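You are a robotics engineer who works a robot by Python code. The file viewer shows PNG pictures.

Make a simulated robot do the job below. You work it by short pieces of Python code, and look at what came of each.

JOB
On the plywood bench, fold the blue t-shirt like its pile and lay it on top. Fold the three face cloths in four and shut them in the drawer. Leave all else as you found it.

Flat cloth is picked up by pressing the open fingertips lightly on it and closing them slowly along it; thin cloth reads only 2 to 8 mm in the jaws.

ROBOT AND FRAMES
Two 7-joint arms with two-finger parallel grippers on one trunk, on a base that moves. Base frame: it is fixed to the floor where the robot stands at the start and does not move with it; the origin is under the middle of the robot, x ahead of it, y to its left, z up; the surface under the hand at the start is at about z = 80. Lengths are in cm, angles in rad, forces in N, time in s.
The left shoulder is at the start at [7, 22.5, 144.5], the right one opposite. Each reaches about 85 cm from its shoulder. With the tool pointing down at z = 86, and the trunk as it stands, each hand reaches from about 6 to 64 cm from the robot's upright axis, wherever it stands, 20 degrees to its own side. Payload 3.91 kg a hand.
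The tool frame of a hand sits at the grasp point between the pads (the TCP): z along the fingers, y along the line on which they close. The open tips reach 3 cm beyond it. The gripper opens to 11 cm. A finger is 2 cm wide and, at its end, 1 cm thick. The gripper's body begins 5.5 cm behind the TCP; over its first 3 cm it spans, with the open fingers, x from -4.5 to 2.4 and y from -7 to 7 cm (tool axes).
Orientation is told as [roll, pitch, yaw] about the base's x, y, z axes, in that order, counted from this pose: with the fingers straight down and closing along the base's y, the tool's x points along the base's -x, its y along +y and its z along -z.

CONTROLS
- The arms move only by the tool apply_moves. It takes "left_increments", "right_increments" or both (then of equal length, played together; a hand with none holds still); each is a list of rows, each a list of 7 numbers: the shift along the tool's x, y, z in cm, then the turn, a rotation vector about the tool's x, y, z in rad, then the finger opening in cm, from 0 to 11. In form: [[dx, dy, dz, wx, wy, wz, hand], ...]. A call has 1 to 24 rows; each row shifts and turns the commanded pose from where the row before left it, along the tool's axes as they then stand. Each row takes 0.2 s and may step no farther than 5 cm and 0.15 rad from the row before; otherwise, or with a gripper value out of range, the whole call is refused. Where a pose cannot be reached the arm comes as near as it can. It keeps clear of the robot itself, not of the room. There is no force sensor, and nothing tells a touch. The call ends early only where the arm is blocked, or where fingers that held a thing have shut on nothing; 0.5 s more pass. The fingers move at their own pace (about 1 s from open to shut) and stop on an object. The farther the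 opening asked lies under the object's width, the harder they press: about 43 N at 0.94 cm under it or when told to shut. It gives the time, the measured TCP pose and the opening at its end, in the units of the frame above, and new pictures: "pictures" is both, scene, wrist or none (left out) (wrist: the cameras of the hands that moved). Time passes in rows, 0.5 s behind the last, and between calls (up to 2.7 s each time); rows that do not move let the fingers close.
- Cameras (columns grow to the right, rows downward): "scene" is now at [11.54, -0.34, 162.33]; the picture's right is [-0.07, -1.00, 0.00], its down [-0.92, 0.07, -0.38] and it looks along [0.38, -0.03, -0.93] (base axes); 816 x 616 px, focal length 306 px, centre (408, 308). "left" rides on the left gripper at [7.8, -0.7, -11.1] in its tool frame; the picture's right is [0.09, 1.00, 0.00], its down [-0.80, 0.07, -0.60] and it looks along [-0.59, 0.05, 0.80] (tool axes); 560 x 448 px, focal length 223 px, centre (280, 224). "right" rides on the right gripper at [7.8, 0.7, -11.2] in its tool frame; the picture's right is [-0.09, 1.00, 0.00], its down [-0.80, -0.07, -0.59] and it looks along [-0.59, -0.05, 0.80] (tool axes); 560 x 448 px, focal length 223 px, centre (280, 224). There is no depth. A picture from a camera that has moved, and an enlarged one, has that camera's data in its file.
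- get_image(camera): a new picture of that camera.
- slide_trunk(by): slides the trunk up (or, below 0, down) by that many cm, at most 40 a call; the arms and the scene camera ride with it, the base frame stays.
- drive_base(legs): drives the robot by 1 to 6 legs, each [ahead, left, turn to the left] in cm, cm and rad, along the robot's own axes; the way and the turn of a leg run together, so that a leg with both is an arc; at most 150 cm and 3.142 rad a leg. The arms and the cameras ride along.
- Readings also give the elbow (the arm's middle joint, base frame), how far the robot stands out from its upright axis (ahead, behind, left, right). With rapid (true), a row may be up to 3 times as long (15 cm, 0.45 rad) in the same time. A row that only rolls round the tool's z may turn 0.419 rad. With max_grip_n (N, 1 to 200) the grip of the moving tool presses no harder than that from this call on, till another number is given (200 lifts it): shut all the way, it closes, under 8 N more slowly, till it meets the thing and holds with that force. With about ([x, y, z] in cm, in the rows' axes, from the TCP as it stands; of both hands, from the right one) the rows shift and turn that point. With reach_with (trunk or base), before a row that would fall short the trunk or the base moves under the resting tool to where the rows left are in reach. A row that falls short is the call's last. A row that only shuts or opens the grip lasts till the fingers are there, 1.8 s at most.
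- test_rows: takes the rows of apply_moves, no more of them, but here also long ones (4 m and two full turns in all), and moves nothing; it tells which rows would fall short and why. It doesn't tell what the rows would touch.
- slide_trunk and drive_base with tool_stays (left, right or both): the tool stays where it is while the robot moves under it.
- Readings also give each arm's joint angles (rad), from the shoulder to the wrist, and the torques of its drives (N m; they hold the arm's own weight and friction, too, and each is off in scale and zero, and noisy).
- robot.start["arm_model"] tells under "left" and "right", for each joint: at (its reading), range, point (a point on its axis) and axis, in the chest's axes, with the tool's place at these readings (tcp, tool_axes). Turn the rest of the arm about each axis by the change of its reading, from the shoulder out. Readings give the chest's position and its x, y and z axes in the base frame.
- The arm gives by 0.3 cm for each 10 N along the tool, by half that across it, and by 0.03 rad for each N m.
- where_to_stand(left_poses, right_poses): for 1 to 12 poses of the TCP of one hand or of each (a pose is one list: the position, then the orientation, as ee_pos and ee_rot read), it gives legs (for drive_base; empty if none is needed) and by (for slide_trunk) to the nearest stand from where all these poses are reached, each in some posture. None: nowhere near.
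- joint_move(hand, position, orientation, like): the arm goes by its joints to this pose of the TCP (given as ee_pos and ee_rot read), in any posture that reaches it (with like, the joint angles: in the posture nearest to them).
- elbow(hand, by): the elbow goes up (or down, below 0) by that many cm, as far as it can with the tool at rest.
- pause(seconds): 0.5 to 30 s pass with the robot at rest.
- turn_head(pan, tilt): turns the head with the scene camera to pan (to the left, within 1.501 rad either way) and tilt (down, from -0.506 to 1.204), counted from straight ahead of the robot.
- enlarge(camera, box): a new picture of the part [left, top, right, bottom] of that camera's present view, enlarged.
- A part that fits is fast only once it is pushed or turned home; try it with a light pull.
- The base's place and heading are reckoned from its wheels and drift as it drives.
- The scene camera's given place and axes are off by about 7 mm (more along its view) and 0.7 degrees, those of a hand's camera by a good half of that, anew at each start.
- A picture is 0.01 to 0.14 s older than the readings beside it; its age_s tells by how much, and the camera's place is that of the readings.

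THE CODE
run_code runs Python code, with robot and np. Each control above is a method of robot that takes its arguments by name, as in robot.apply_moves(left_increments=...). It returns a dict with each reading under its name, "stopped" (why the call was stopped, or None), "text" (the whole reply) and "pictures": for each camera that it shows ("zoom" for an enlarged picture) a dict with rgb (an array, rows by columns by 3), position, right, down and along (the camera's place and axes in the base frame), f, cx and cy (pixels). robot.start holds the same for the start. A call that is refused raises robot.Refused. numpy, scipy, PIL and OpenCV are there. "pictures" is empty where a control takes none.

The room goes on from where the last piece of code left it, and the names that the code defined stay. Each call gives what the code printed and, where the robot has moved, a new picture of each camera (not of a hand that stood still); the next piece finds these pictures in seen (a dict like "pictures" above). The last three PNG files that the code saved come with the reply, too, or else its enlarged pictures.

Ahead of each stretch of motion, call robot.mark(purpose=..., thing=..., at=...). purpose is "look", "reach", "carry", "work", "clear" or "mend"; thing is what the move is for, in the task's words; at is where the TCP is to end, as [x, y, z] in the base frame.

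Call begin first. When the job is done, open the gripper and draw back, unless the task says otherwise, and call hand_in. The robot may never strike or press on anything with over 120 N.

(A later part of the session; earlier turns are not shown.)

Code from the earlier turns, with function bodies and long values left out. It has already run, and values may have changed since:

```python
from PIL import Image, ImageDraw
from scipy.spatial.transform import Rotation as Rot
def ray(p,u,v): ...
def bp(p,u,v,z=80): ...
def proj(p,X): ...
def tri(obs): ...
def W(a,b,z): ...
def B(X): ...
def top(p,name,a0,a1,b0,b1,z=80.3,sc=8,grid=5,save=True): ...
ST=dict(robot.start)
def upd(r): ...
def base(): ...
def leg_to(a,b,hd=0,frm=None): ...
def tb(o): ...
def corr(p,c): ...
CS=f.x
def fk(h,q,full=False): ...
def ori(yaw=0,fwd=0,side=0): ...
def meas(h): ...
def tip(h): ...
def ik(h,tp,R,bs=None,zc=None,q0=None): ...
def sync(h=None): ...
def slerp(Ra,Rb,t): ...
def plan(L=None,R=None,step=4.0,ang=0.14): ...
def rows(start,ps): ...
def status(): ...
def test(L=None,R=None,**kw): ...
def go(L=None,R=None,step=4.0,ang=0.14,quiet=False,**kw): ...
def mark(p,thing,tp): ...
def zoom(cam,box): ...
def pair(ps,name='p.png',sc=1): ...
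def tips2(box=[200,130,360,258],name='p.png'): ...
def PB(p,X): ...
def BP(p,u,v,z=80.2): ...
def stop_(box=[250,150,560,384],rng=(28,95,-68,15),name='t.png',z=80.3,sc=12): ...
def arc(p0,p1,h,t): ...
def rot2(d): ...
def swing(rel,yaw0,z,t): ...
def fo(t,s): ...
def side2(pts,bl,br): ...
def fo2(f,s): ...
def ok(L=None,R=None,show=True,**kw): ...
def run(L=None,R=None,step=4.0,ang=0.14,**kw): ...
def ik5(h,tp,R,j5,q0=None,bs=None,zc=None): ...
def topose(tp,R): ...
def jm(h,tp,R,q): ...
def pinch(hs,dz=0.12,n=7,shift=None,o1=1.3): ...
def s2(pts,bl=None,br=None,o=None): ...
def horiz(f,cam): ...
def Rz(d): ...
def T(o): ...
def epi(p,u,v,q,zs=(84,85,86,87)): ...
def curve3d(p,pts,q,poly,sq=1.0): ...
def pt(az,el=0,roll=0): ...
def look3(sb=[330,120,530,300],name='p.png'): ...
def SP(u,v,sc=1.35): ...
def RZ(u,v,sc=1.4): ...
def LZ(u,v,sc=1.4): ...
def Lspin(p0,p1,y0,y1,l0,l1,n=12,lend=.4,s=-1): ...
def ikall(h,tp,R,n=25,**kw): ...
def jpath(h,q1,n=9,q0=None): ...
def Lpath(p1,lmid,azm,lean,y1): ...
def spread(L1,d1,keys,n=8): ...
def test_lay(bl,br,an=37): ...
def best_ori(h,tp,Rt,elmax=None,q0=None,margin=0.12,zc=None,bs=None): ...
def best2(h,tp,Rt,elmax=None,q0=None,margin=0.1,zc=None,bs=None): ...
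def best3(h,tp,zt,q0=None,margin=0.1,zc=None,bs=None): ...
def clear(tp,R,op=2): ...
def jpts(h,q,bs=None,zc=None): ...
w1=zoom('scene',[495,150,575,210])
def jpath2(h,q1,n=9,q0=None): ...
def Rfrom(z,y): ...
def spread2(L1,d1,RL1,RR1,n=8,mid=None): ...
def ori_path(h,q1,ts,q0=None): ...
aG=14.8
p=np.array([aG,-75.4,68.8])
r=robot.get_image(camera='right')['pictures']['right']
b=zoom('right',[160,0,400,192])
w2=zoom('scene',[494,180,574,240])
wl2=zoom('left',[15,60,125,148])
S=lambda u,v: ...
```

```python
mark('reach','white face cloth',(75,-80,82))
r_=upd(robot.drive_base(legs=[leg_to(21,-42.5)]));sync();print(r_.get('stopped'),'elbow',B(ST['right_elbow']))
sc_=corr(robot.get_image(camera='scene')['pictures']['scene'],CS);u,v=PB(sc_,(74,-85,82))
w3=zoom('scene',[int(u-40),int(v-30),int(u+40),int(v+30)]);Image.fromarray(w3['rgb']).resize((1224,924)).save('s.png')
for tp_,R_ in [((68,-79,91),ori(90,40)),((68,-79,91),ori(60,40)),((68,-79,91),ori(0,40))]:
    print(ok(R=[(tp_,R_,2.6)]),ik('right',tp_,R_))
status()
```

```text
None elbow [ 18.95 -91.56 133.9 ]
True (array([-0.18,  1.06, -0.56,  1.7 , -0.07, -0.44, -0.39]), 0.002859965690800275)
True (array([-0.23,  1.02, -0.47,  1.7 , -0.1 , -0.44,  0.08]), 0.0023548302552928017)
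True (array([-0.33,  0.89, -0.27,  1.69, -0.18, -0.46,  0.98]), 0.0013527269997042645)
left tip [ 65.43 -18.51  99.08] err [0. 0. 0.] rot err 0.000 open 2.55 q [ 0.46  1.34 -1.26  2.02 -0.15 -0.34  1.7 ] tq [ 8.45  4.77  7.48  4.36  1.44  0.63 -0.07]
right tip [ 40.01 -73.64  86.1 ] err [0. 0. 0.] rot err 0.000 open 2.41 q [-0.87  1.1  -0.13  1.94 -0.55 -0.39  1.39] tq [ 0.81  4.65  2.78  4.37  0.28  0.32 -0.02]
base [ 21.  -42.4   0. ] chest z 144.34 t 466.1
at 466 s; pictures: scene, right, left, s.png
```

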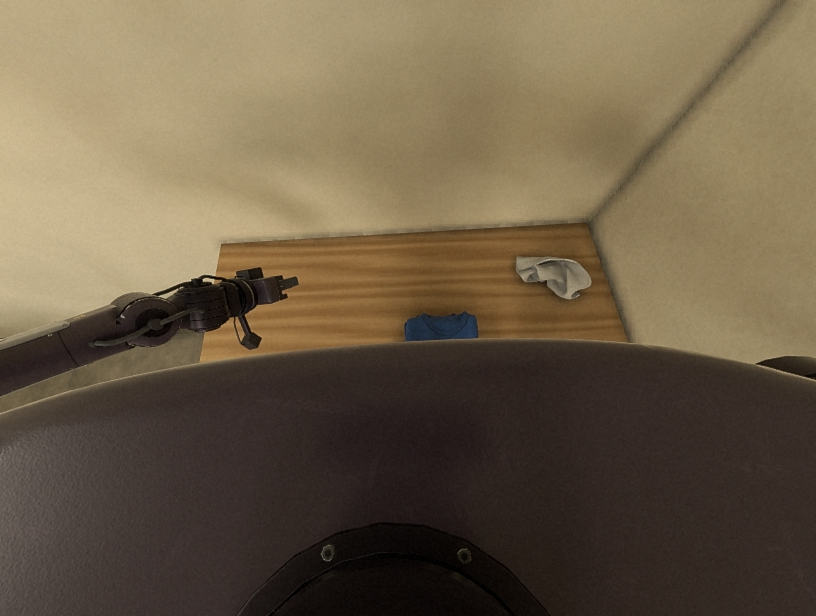

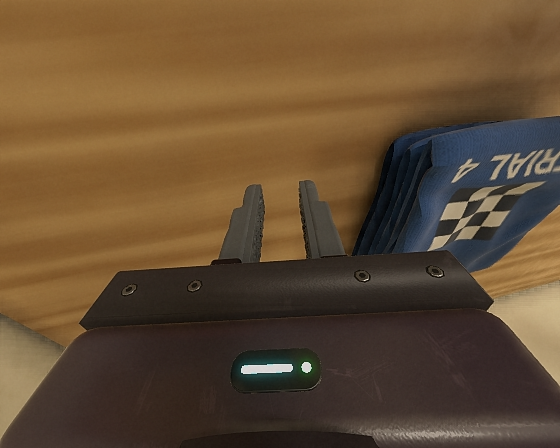

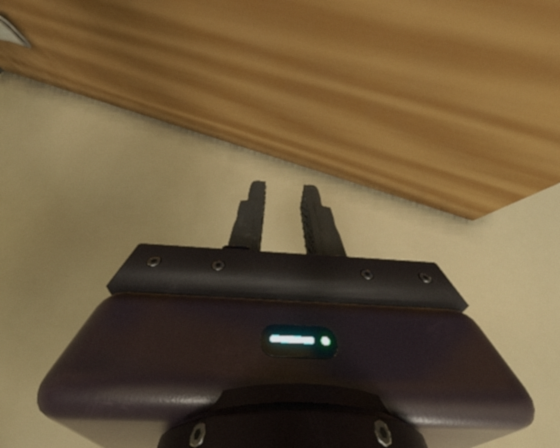

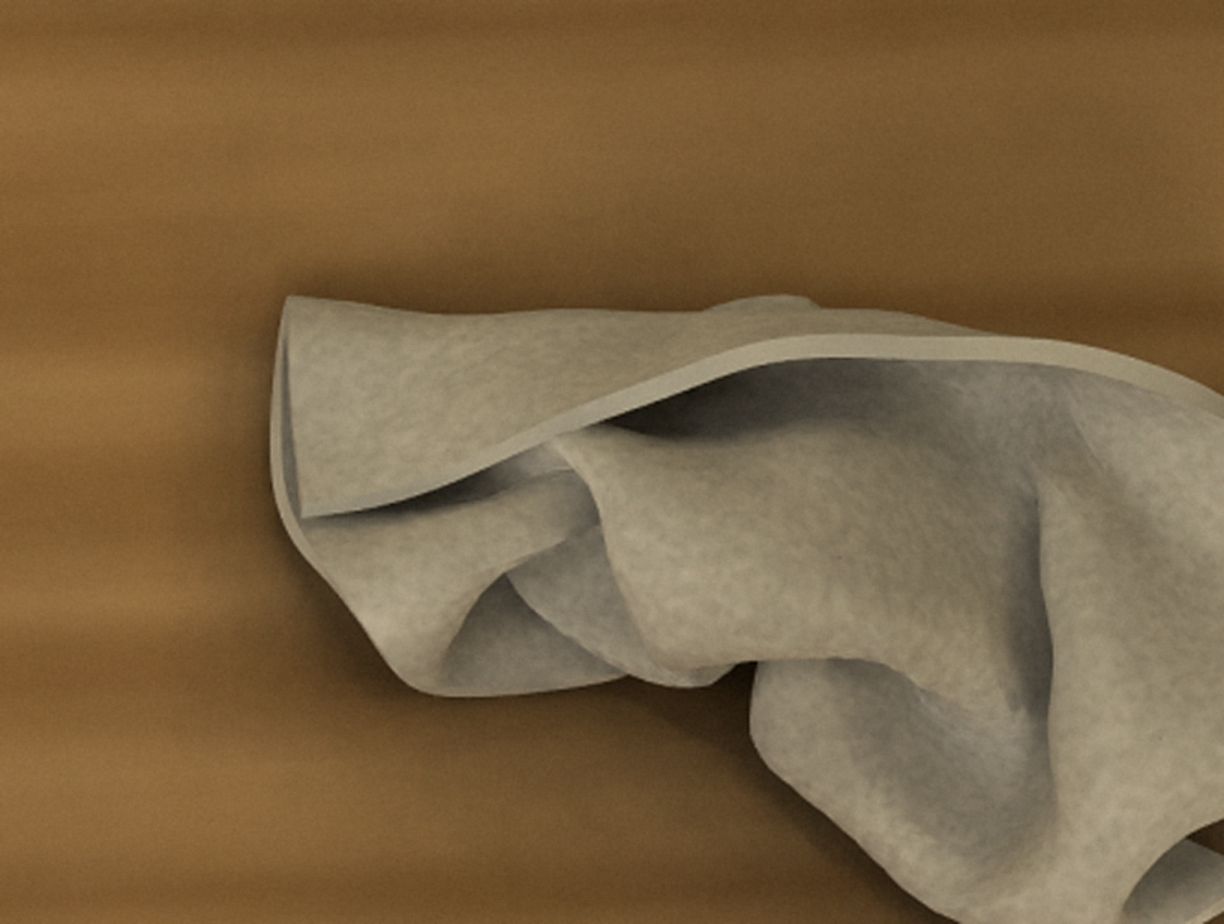

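```python
RW=ori(-90,35)
run(R=[((52,-76,92),ori(-35,22,6),2.4),((70.5,-80,88),RW,2.4)]);print('elbow',B(ST['right_elbow']))
r=robot.get_image(camera='right')['pictures']['right'];u,v=PB(r,(75,-80,81.5));print(u,v)
b=zoom('right',[int(u-70),int(v-56),int(u+70),int(v+56)]);Image.fromarray(b['rgb']).resize((1120,896)).save('p.png')
```

```text
left tip [ 65.79 -18.46  98.95] err [ 0.36  0.05 -0.13] rot err 0.004 open 2.55 q [ 0.46  1.35 -1.26  2.02 -0.15 -0.34  1.7 ] tq [ 7.79  4.99  6.87  4.94  1.48  0.52 -0.13]
right tip [ 70.83 -80.07  87.83] err [ 0.33 -0.07 -0.17] rot err 0.003 open 2.41 q [-0.21  0.56 -0.01  1.49 -0.42 -0.55  2.24] tq [ 4.8   6.13  3.95  6.97  0.75  0.87 -0.07]
base [ 21.06 -42.4    0.  ] chest z 144.36 t 469.5
elbow [ 24.97 -80.72 119.  ]
278.4643656999754 157.72939236422476
at 470 s; pictures: scene, right, left, p.png
```

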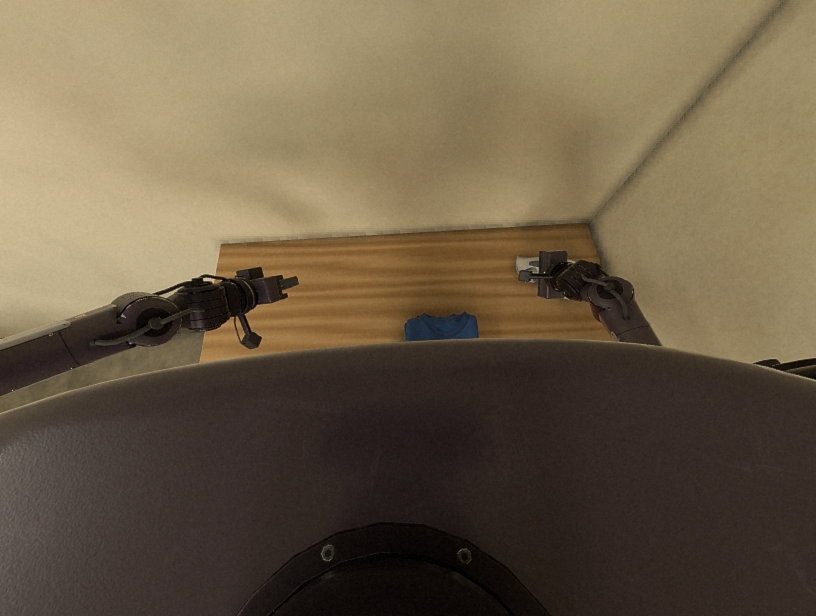

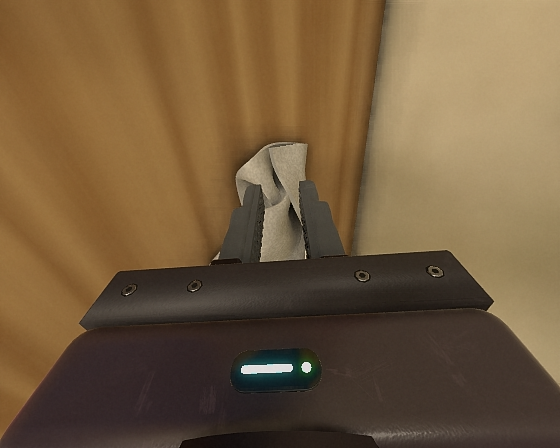

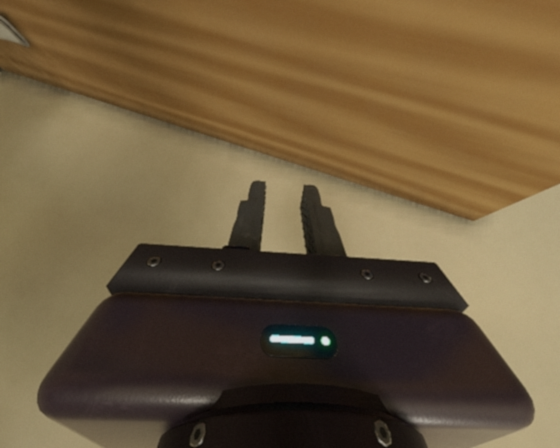

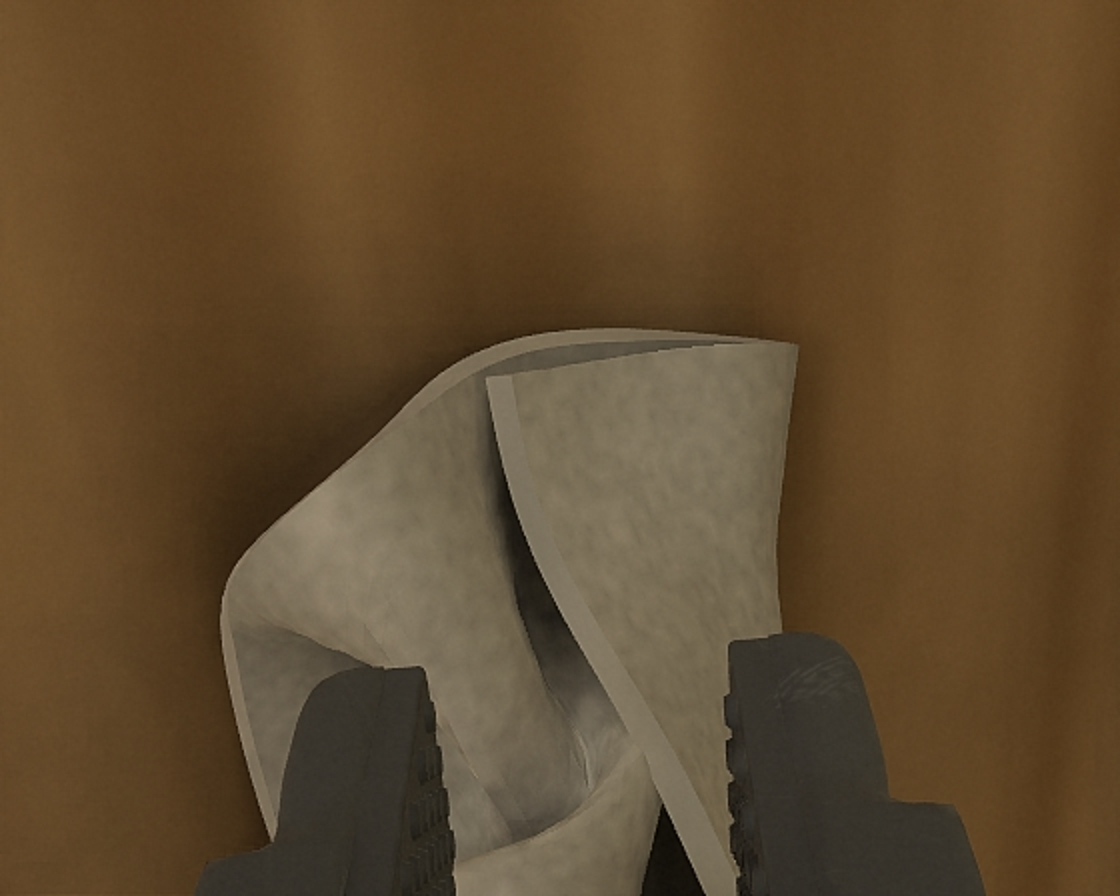

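```python
Hh=lambda u,v:(u/2,v/2)
print('corner top');tb([(w3,*S(301,508)),(b,*Hh(512,376))])
print('corner bottom');tb([(w3,*S(302,517)),(b,*Hh(487,377))])
print('far fold');tb([(w3,*S(289,296)),(b,*Hh(797,345))])
print('near edge (mid band)');curve3d(w3,[S(*p) for p in [(340,507),(380,500),(420,486),(460,470),(500,452),(550,428),(600,408)]],b,[(500,377),(508,440),(525,510),(555,575),(595,650),(640,725),(685,810),(725,890)],2)
print('lower layer edge');curve3d(w3,[S(*p) for p in [(278,380),(276,450),(285,510),(305,550),(335,590),(365,630),(400,678)]],b,[(760,340),(680,335),(600,333),(520,342),(460,368),(410,408),(340,470),(280,522),(235,570),(222,610)],2)
print('ridge apex');tb([(w3,*S(558,440)),(b,*Hh(640,740))])
print('fold tip');tb([(w3,*S(507,573)),(b,*Hh(365,625))])
```

```text
corner top
[ 72.49 -77.73  84.47] [0.09 0.09]
corner bottom
[ 72.46 -77.84  84.09] [0.04 0.04]
far fold
[ 78.58 -79.54  81.79] [0.06 0.06]
near edge (mid band)
(226.66666666666666, 338.0) [ 71.93 -78.01  85.32] 0.00 [507. 435.]
(253.33333333333334, 333.3333333333333) [ 71.97 -78.74  85.43] 0.00 [525. 510.]
(280.0, 324.0) [ 71.97 -79.32  85.88] 0.01 [557. 578.]
(306.6666666666667, 313.3333333333333) [ 71.83 -79.76  86.68] 0.00 [595. 650.]
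(333.3333333333333, 301.3333333333333) [ 71.71 -80.17  87.48] 0.00 [638. 722.]
(366.6666666666667, 285.3333333333333) [ 72.28 -81.32  87.24] 0.00 [678. 796.]
(400.0, 272.0) [ 72.34 -82.05  87.78] 0.00 [718. 877.]
lower layer edge
(185.33333333333334, 253.33333333333334) [ 76.37 -78.72  82.39] 0.00 [690. 336.]
(184.0, 300.0) [ 74.7  -78.26  82.62] 0.00 [583. 335.]
(190.0, 340.0) [ 73.43 -78.21  82.52] 0.00 [485. 357.]
(203.33333333333334, 366.6666666666667) [ 72.85 -78.69  81.92] 0.00 [418. 401.]
(223.33333333333334, 393.3333333333333) [ 71.91 -79.06  81.98] 0.01 [355. 457.]
(243.33333333333334, 420.0) [ 70.91 -79.38  82.17] 0.01 [288. 516.]
(266.6666666666667, 452.0) [ 71.16 -81.07  79.45] 0.00 [232. 580.]
ridge apex
[ 74.23 -83.15  83.54] [0.25 0.25]
fold tip
[ 72.09 -81.97  81.52] [0.65 0.65]
at 470 s; pictures: none, as the robot has not moved
```

```python
l=robot.get_image(camera='left')['pictures']['left'];print(B(l['position']),B(r['position']),PB(l,(74,-78.5,82)),PB(l,(79,-79.5,81)))
a=zoom('left',[0,0,70,56]);Image.fromarray(a['rgb']).resize((1120,896)).save('p.png')
print('corner, with earlier views');
for o in ([(wl2,926/2,655/2),(b,*Hh(500,376))],[(w2,*S(119,386)),(b,*Hh(490,377))],[(w1,84,270),(b,*Hh(490,377))]): tb(o)
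```

```text
[ 51.33 -15.45 105.54] [ 63.3  -72.22  99.78] [-13.44  16.35] [19.9  43.69]
corner, with earlier views
[ 74.91 -79.02  80.74] [0.25 0.25]
[ 73.82 -78.65  81.93] [0.01 0.01]
[ 73.34 -78.31  82.75] [0.05 0.05]
at 470 s; pictures: p.png
```

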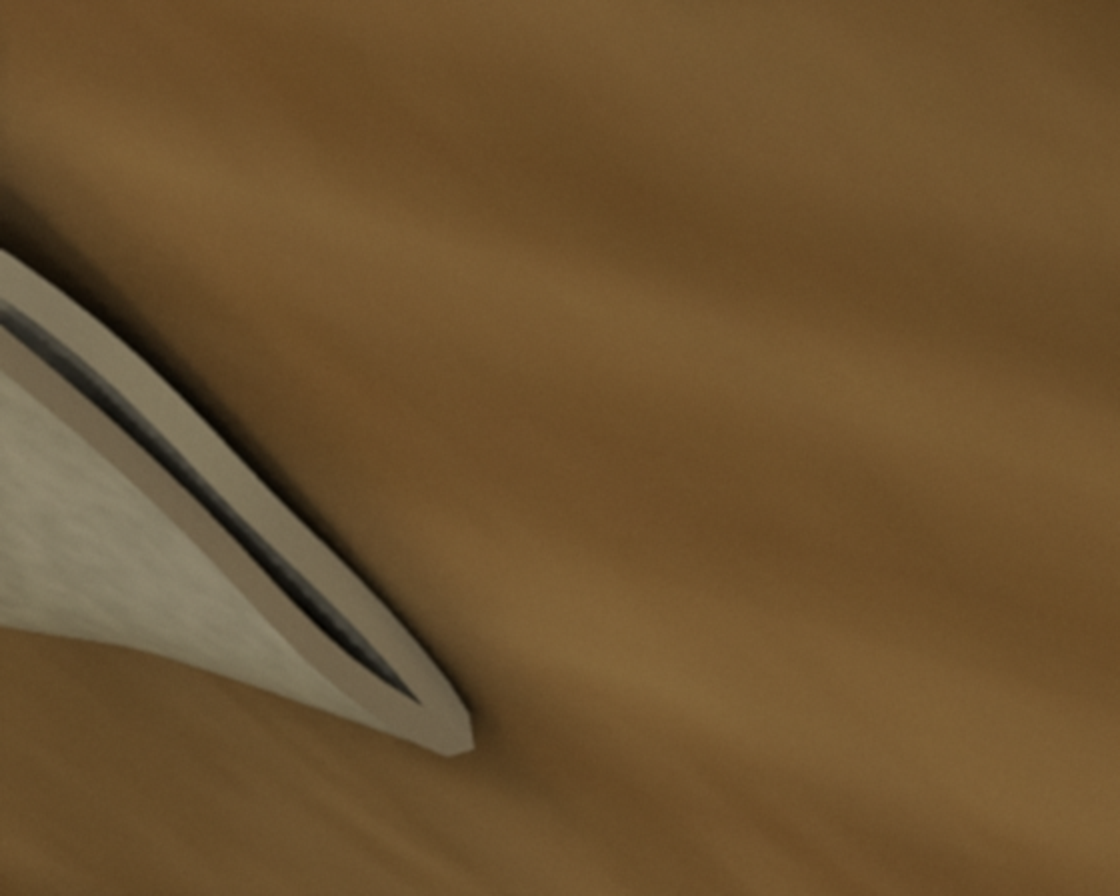

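```python
tb([(a,462/2,745/2),(b,*Hh(797,345))])
curve3d(b,[Hh(*p) for p in [(740,338),(680,335),(620,333),(570,335)]],a,[(465,720),(420,640),(350,570),(270,495),(190,420),(110,350),(0,275)],2)
for z in (80.6,81.0): print(z,[BP(b,*Hh(*p),z) for p in [(487,377),(797,345),(600,333)]])
for p in [(487,377),(495,440),(512,510),(545,580),(585,655)]: print(p,BP(b,*Hh(*p),80.7),BP(b,*Hh(*p),81.5),BP(b,*Hh(*p),82.5))
wl2b=wl2;print('edge via left(old)+right')
curve3d(b,[Hh(*p) for p in [(500,377),(508,440),(525,510),(555,575),(595,650),(640,725),(685,810)]],wl2,[(926,658),(880,652),(830,665),(780,685),(740,695),(680,708),(630,715),(540,705)],2)
curve3d(b,[Hh(*p) for p in [(600,333),(520,342),(460,368),(410,408),(340,470),(280,522),(235,570)]],wl2,[(1050,745),(1010,700),(960,655),(900,622),(850,605),(810,570),(785,515),(760,490)],2)
```

```text
[ 80.32 -80.29  79.79] [0.07 0.07]
(370.0, 169.0) [ 79.53 -80.1   79.37] 0.00 [426. 650.]
(340.0, 167.5) [ 78.4  -79.76  79.47] 0.01 [337. 558.]
(310.0, 166.5) [ 77.24 -79.41  79.67] 0.00 [233. 461.]
(285.0, 167.5) [ 76.34 -79.19  79.83] 0.00 [147. 382.]
80.6 [array([ 74.56, -79.13,  80.6 ]), array([ 79.55, -79.96,  80.6 ]), array([ 76.29, -79.01,  80.6 ])]
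81.0 [array([ 74.32, -78.98,  81.  ]), array([ 79.21, -79.79,  81.  ]), array([ 76.02, -78.87,  81.  ])]
(487, 377) [ 74.5  -79.09  80.7 ] [ 74.03 -78.8   81.5 ] [ 73.44 -78.44  82.5 ]
(495, 440) [ 74.51 -79.88  80.7 ] [ 74.04 -79.56  81.5 ] [ 73.45 -79.16  82.5 ]
(512, 510) [ 74.64 -80.84  80.7 ] [ 74.16 -80.48  81.5 ] [ 73.57 -80.03  82.5 ]
(545, 580) [ 75.03 -81.93  80.7 ] [ 74.53 -81.52  81.5 ] [ 73.92 -81.01  82.5 ]
(585, 655) [ 75.55 -83.21  80.7 ] [ 75.03 -82.75  81.5 ] [ 74.39 -82.18  82.5 ]
edge via left(old)+right
(250.0, 188.5) [ 74.12 -78.79  81.66] 0.01 [882. 652.]
(254.0, 220.0) [ 72.8  -78.65  83.87] 0.00 [795. 679.]
(262.5, 255.0) [ 72.14 -78.86  85.17] 0.00 [735. 696.]
(277.5, 287.5) [ 72.15 -79.44  85.57] 0.00 [708. 702.]
(297.5, 325.0) [ 72.41 -80.27  85.78] 0.00 [685. 707.]
(320.0, 362.5) [ 72.87 -81.29  85.82] 0.00 [668. 710.]
(342.5, 405.0) [ 73.29 -82.46  85.97] 0.00 [642. 713.]
(300.0, 166.5) [ 76.73 -79.24  79.95] 0.00 [979. 672.]
(260.0, 171.0) [ 75.31 -78.94  80.27] 0.01 [942. 645.]
(230.0, 184.0) [ 74.17 -78.92  80.63] 0.01 [902. 623.]
(205.0, 204.0) [ 73.15 -79.01  81.14] 0.01 [858. 608.]
(170.0, 235.0) [ 72.11 -79.48  81.14] 0.01 [812. 571.]
(140.0, 261.0) [ 71.55 -80.15  80.4 ] 0.01 [790. 526.]
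(117.5, 285.0) [ 71.   -80.69  80.06] 0.00 [764. 494.]
at 470 s; pictures: none, as the robot has not moved
```

```python
RW=ori(-90,50);tgt=np.array([75.0,-80.6,82.0])
print(clear(tgt,RW,2.2))
b0=b
run(R=[(tgt-4.2*RW[:,2]+[0,0,0.6],RW,2.2,3)])
r=robot.get_image(camera='right')['pictures']['right'];u,v=PB(r,(74.5,-80,82));print(u,v,B(r['position']))
b=zoom('right',[int(u-70),int(v-56),int(u+70),int(v+56)]);Image.fromarray(b['rgb']).resize((1120,896)).save('p.png')
```

```text
(np.float64(82.1), np.float64(80.39))
left tip [ 65.76 -18.45  98.97] err [ 0.33  0.06 -0.11] rot err 0.003 open 2.55 q [ 0.46  1.35 -1.26  2.02 -0.15 -0.34  1.7 ] tq [ 7.81  5.22  6.91  4.6   1.49  0.58 -0.1 ]
right tip [ 71.98 -80.65  85.13] err [ 0.2  -0.05 -0.17] rot err 0.005 open 2.11 q [-0.23  0.48 -0.06  1.32 -0.15 -0.17  2.06] tq [ 4.6   5.61  3.29  6.58  0.83  1.22 -0.02]
base [ 21.05 -42.41   0.  ] chest z 144.37 t 470.7
270.9531745821385 166.47745921023898 [ 61.63 -72.74  94.71]
at 471 s; pictures: scene, right, p.png
```

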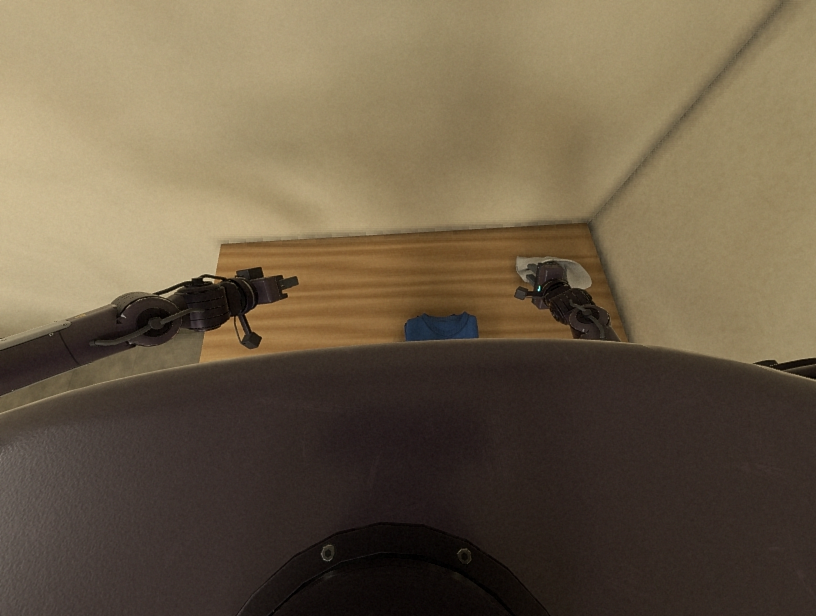

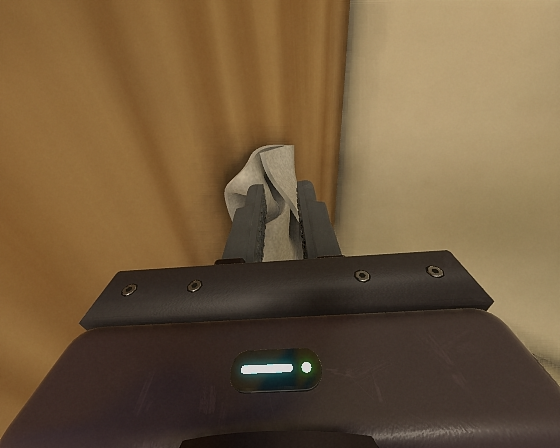

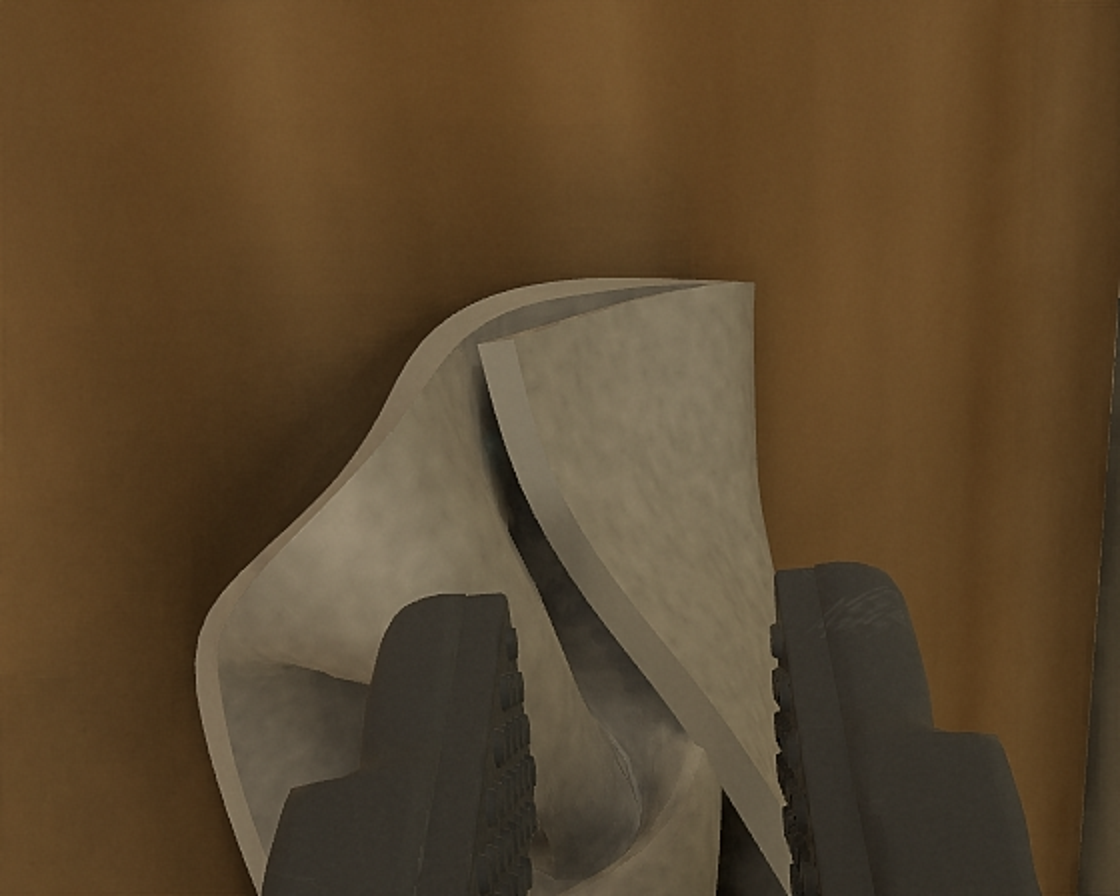

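```python
print('corner bottom/top');tb([(b0,*Hh(487,377)),(b,*Hh(478,344))]);tb([(b0,*Hh(512,376)),(b,*Hh(513,340))])
print('fold');tb([(b0,*Hh(797,345)),(b,*Hh(754,283))])
print('edge bottom');curve3d(b,[Hh(*p) for p in [(490,400),(507,460),(530,510),(565,570),(610,630),(660,695),(700,745)]],b0,[(487,377),(494,430),(510,495),(535,560),(570,630),(610,697),(645,752),(665,800)],2)
print('ridge before slit');curve3d(b,[Hh(*p) for p in [(480,440),(505,520),(545,610),(590,715)]],b0,[(478,400),(490,480),(510,570),(530,650),(555,705),(580,740)],2)
print('lower layer edge');curve3d(b,[Hh(*p) for p in [(600,283),(520,293),(450,325),(410,375),(375,430),(320,495),(240,575),(205,640)]],b0,[(680,335),(600,333),(520,342),(460,368),(410,408),(340,470),(280,522),(235,570),(226,620),(240,720)],2)
print('apex');tb([(b0,*Hh(640,745)),(b,*Hh(698,745))])
```

```text
corner bottom/top
[ 74.26 -78.92  81.12] [0.02 0.02]
[ 74.34 -78.84  81.56] [0.02 0.02]
fold
[ 79.44 -79.88  80.73] [0.02 0.02]
edge bottom
(245.0, 200.0) [ 74.17 -79.45  81.27] 0.00 [493. 423.]
(253.5, 230.0) [ 74.22 -80.12  81.35] 0.01 [506. 479.]
(265.0, 255.0) [ 74.17 -80.6   81.66] 0.01 [520. 522.]
(282.5, 285.0) [ 74.15 -81.19  82.09] 0.01 [544. 578.]
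(305.0, 315.0) [ 74.12 -81.75  82.7 ] 0.00 [573. 636.]
(330.0, 347.5) [ 74.27 -82.48  83.2 ] 0.01 [611. 699.]
(350.0, 372.5) [ 74.38 -83.04  83.63] 0.00 [642. 747.]
ridge before slit
(240.0, 220.0) [ 74.15 -79.92  81.05] 0.01 [486. 457.]
(252.5, 260.0) [ 74.04 -80.72  81.38] 0.01 [501. 529.]
(272.5, 305.0) [ 73.73 -81.47  82.14] 0.01 [520. 610.]
(295.0, 357.5) [ 73.99 -82.85  82.37] 0.00 [558. 709.]
lower layer edge
(300.0, 141.5) [ 75.49 -78.57  81.78] 0.02 [600. 333.]
(260.0, 146.5) [ 80.23 -80.9   75.75] 0.00 [633. 334.]
(225.0, 162.5) [ 75.02 -79.13  79.89] 0.00 [488. 356.]
(205.0, 187.5) [ 73.55 -79.06  80.79] 0.00 [425. 396.]
(187.5, 215.0) [ 72.55 -79.19  81.3 ] 0.00 [375. 439.]
(160.0, 247.5) [ 71.7  -79.54  81.34] 0.00 [318. 490.]
(120.0, 287.5) [ 71.07 -80.29  80.62] 0.00 [254. 550.]
(102.5, 320.0) [ 70.83 -81.07  80.06] 0.00 [229. 603.]
apex
[ 74.35 -83.    83.63] [0.01 0.01]
at 471 s; pictures: none, as the robot has not moved
```

```python
sync('right')
RW=Rfrom(ori(-90,50)[:,2],Rot.from_rotvec(np.radians(-22)*ori(-90,50)[:,2]).apply(ori(-90,50)[:,1]))
if RW[1,1]<0: RW=Rfrom(ori(-90,50)[:,2],Rot.from_rotvec(np.radians(22)*ori(-90,50)[:,2]).apply(ori(-90,50)[:,1]))
print(RW)
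op=2.4;N0=np.array([73.45,-81.3,81.5]);c0=N0+op/2*RW[:,1];print(c0,clear(c0,RW,op))
mark('reach','white face cloth',c0+[1.7,0,0])
run(R=[(c0+[-0.7,0,1.6],RW,op,2),(c0,RW,op,3)])
r=robot.get_image(camera='right')['pictures']['right']
b=zoom('right',[205,115,345,227]);Image.fromarray(b['rgb']).resize((1120,896)).save('p.png')
```

```text
[[-0.24  0.6   0.77]
 [ 0.93  0.37  0.  ]
 [-0.29  0.71 -0.64]]
[ 74.17 -80.85  82.35] (np.float64(82.16), np.float64(80.5))
left tip [ 65.77 -18.44  98.96] err [ 0.34  0.07 -0.12] rot err 0.003 open 2.55 q [ 0.46  1.35 -1.26  2.02 -0.14 -0.34  1.7 ] tq [ 7.49  5.16  6.59  5.14  1.55  0.63 -0.13]
right tip [ 74.23 -80.9   82.39] err [ 0.06 -0.05  0.04] rot err 0.003 open 2.41 q [-0.08  0.52 -0.23  1.12 -0.09 -0.08  1.75] tq [4.62 5.32 2.8  5.63 0.78 0.73 0.  ]
base [ 21.05 -42.41   0.  ] chest z 144.37 t 472.3
at 472 s; pictures: scene, right, p.png
```

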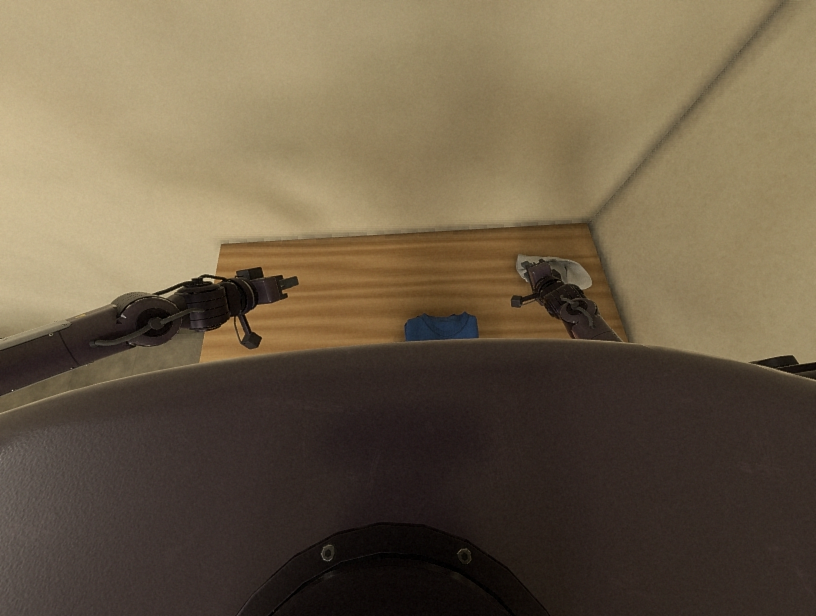

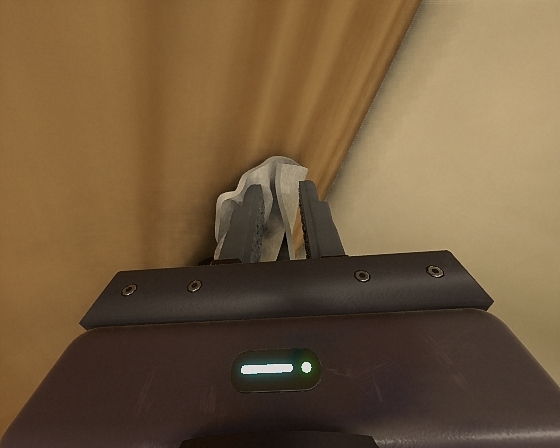

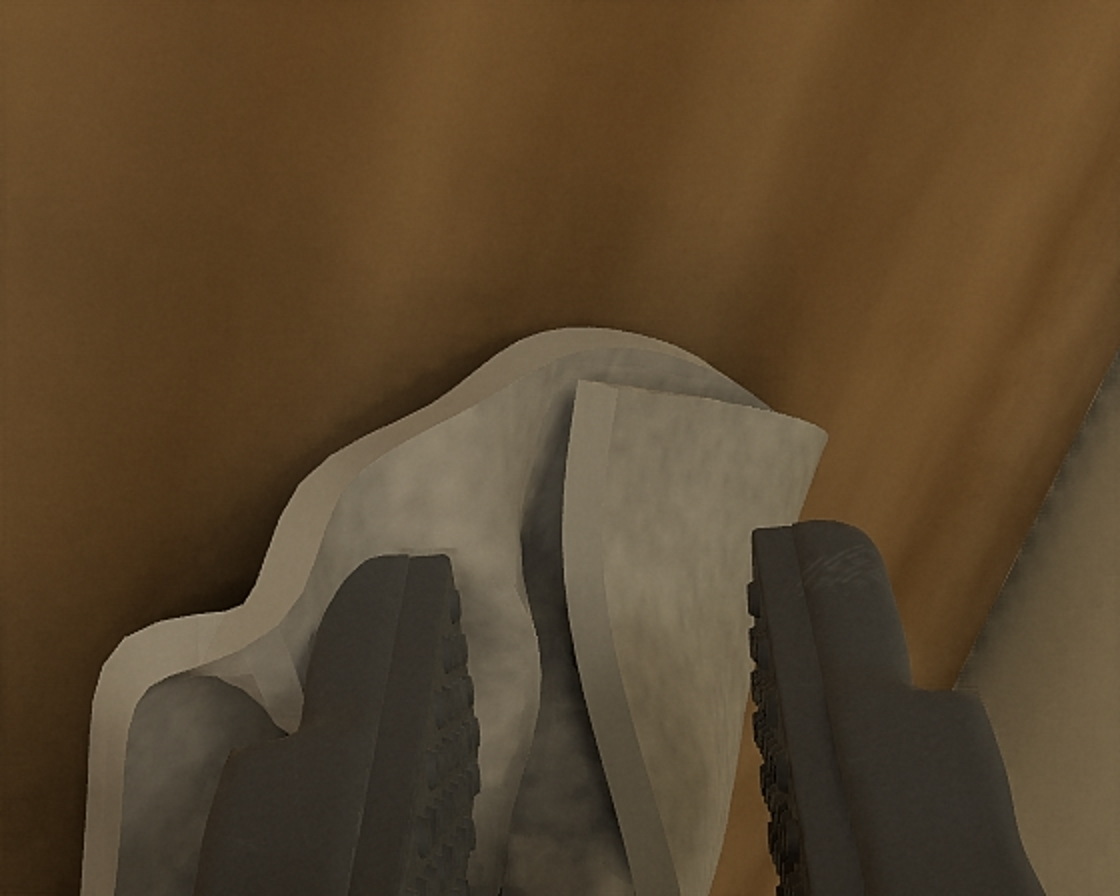

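```python
def intool(h,X): return (np.array(X)-tip(h))@meas(h)[1]
for z in (80.7,81.1,81.5): X=BP(b,*Hh(577,380),z);print('corner',X,intool('right',X))
print('fold',BP(b,*Hh(827,432),80.73))
s_=zoom('scene',[505,245,555,283]);Image.fromarray(s_['rgb']).save('s.png')
a=zoom('left',[0,0,70,56]);Image.fromarray(a['rgb']).save('p.png')
for p in [(563,520),(570,640),(595,750)]:
    for aa in (74.6,75.0,75.4):
        P0=B(b['position']);X1=BP(b,*Hh(*p),80);X=P0+(X1-P0)*(aa-P0[0])/(X1[0]-P0[0]);print(p,X,intool('right',X))
```

```text
corner [ 75.05 -79.23  80.7 ] [ 1.83 -0.08  1.72]
corner [ 74.46 -78.97  81.1 ] [ 2.1  -0.05  1.02]
corner [ 73.88 -78.71  81.5 ] [ 2.37 -0.02  0.31]
fold [ 80.28 -80.44  80.73]
(563, 520) [ 74.6  -80.27  81.32] [ 0.81 -0.3   0.98]
(563, 520) [ 75.   -80.48  81.06] [ 0.59 -0.33  1.45]
(563, 520) [ 75.4  -80.7   80.79] [ 0.36 -0.36  1.93]
(570, 640) [ 74.6  -81.28  81.8 ] [-0.27 -0.34  0.66]
(570, 640) [ 75.   -81.53  81.56] [-0.53 -0.37  1.13]
(570, 640) [ 75.4  -81.77  81.31] [-0.78 -0.4   1.59]
(595, 750) [ 74.6  -82.12  82.46] [-1.24 -0.19  0.24]
(595, 750) [ 75.   -82.4   82.24] [-1.53 -0.22  0.69]
(595, 750) [ 75.4  -82.67  82.01] [-1.81 -0.24  1.14]
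at 472 s; pictures: s.png, p.png
```

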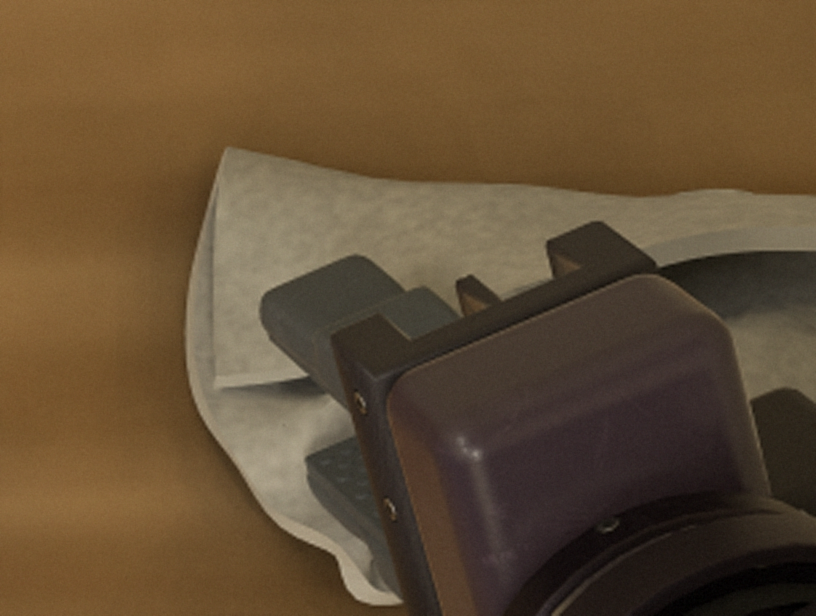

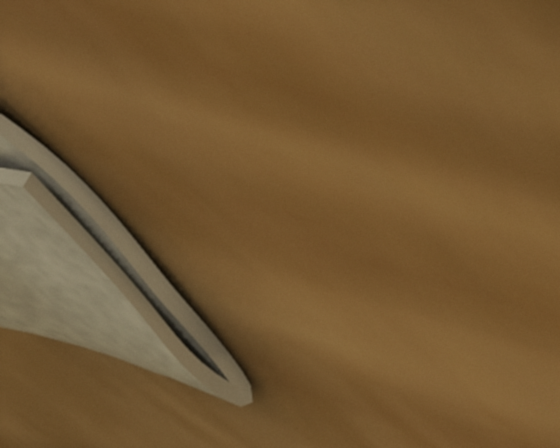

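```python
RW=ori(-90,45)
mark('reach','white face cloth',(76,-86,85))
run(R=[(c0+[-1.2,0,2.2],None,op,2),((70,-83.5,89),RW,2.6,2)])
r1=robot.get_image(camera='right')['pictures']['right']
b1=zoom('right',[205,120,365,248]);Image.fromarray(b1['rgb']).resize((1120,896)).save('p.png')
```

```text
left tip [ 65.8  -18.47  98.96] err [ 0.37  0.04 -0.12] rot err 0.003 open 2.55 q [ 0.46  1.34 -1.26  2.01 -0.15 -0.34  1.7 ] tq [ 7.79  5.42  6.71  5.13  1.5   0.54 -0.12]
right tip [ 70.05 -83.59  88.99] err [ 0.05 -0.09 -0.01] rot err 0.006 open 2.41 q [-0.33  0.59  0.04  1.5  -0.3  -0.3   2.19] tq [ 3.43  5.96  3.99  6.61  1.05  1.09 -0.11]
base [ 21.05 -42.41   0.  ] chest z 144.4 t 473.9
at 474 s; pictures: scene, right, p.png
```

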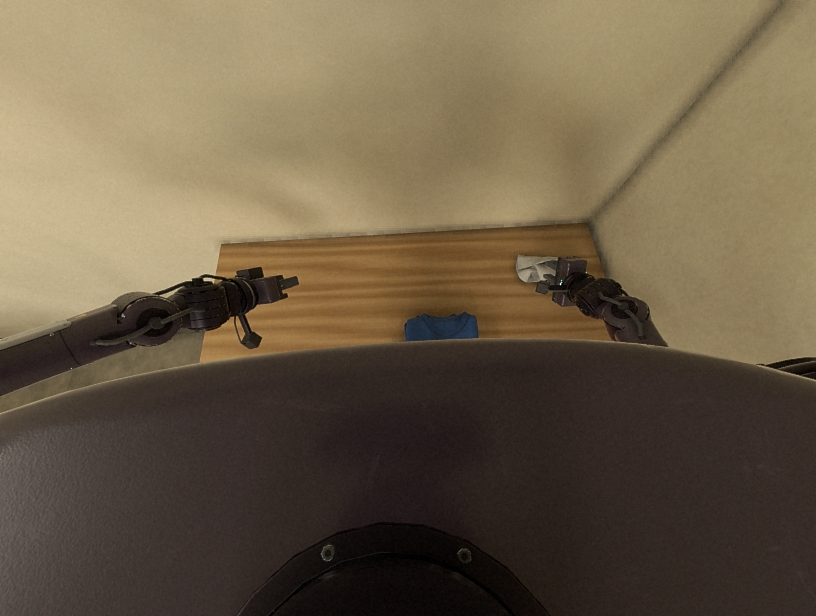

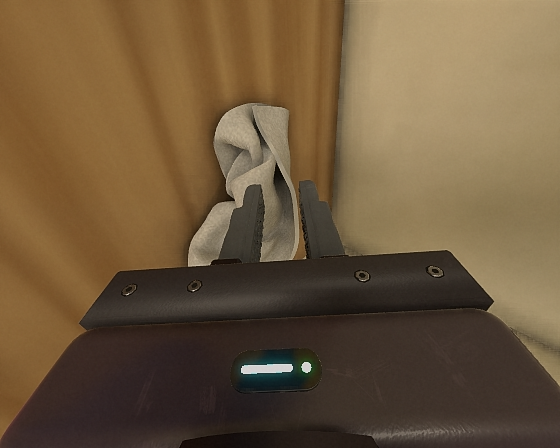

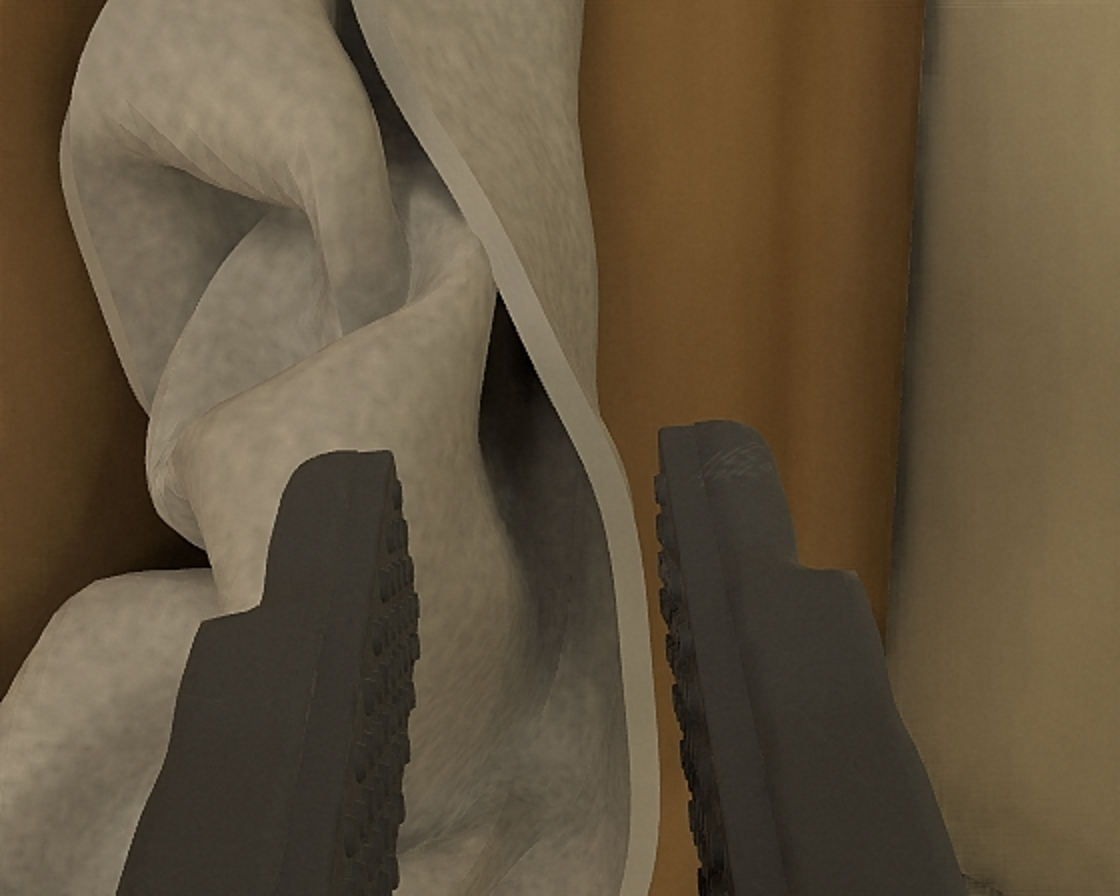

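```python
b1f=zoom('right',[200,90,360,218])
def at_a(p,u,v,aa):
    P0=B(p['position']);X1=BP(p,u,v,80);return P0+(X1-P0)*(aa-P0[0])/(X1[0]-P0[0])
for p in [(490,240),(545,350),(595,440),(625,550),(640,700)]: print(p,at_a(b1,*Hh(*p),75),at_a(b1,*Hh(*p),76))
Image.fromarray(b1f['rgb']).resize((1120,896)).save('s.png')
run(R=[((73.6,-86.2,87.3),RW,2.6,2)])
b2=zoom('right',[200,50,380,230]);print(b2['rgb'].shape);Image.fromarray(b2['rgb']).resize((1120,896)).save('p.png')
```

```text
(490, 240) [ 75.   -83.15  83.29] [ 76.   -83.66  82.17]
(545, 350) [ 75.   -84.55  84.23] [ 76.   -85.17  83.17]
(595, 440) [ 75.   -85.7   85.11] [ 76.   -86.39  84.12]
(625, 550) [ 75.   -87.34  85.59] [ 76.   -88.14  84.63]
(640, 700) [ 75.   -89.99  85.75] [ 76.   -90.98  84.8 ]
left tip [ 65.67 -18.46  99.01] err [ 0.24  0.05 -0.07] rot err 0.002 open 2.55 q [ 0.46  1.35 -1.26  2.02 -0.14 -0.34  1.7 ] tq [ 7.99  4.73  6.7   4.4   1.33  0.64 -0.11]
right tip [ 73.55 -86.23  87.42] err [-0.05 -0.03  0.12] rot err 0.005 open 2.41 q [-0.15  0.59  0.    1.28 -0.35 -0.24  2.16] tq [ 5.59  7.21  4.04  6.06  0.95  0.84 -0.07]
base [ 21.09 -42.37   0.  ] chest z 144.4 t 474.9
(448, 560, 3)
at 475 s; pictures: scene, right, s.png, p.png
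```

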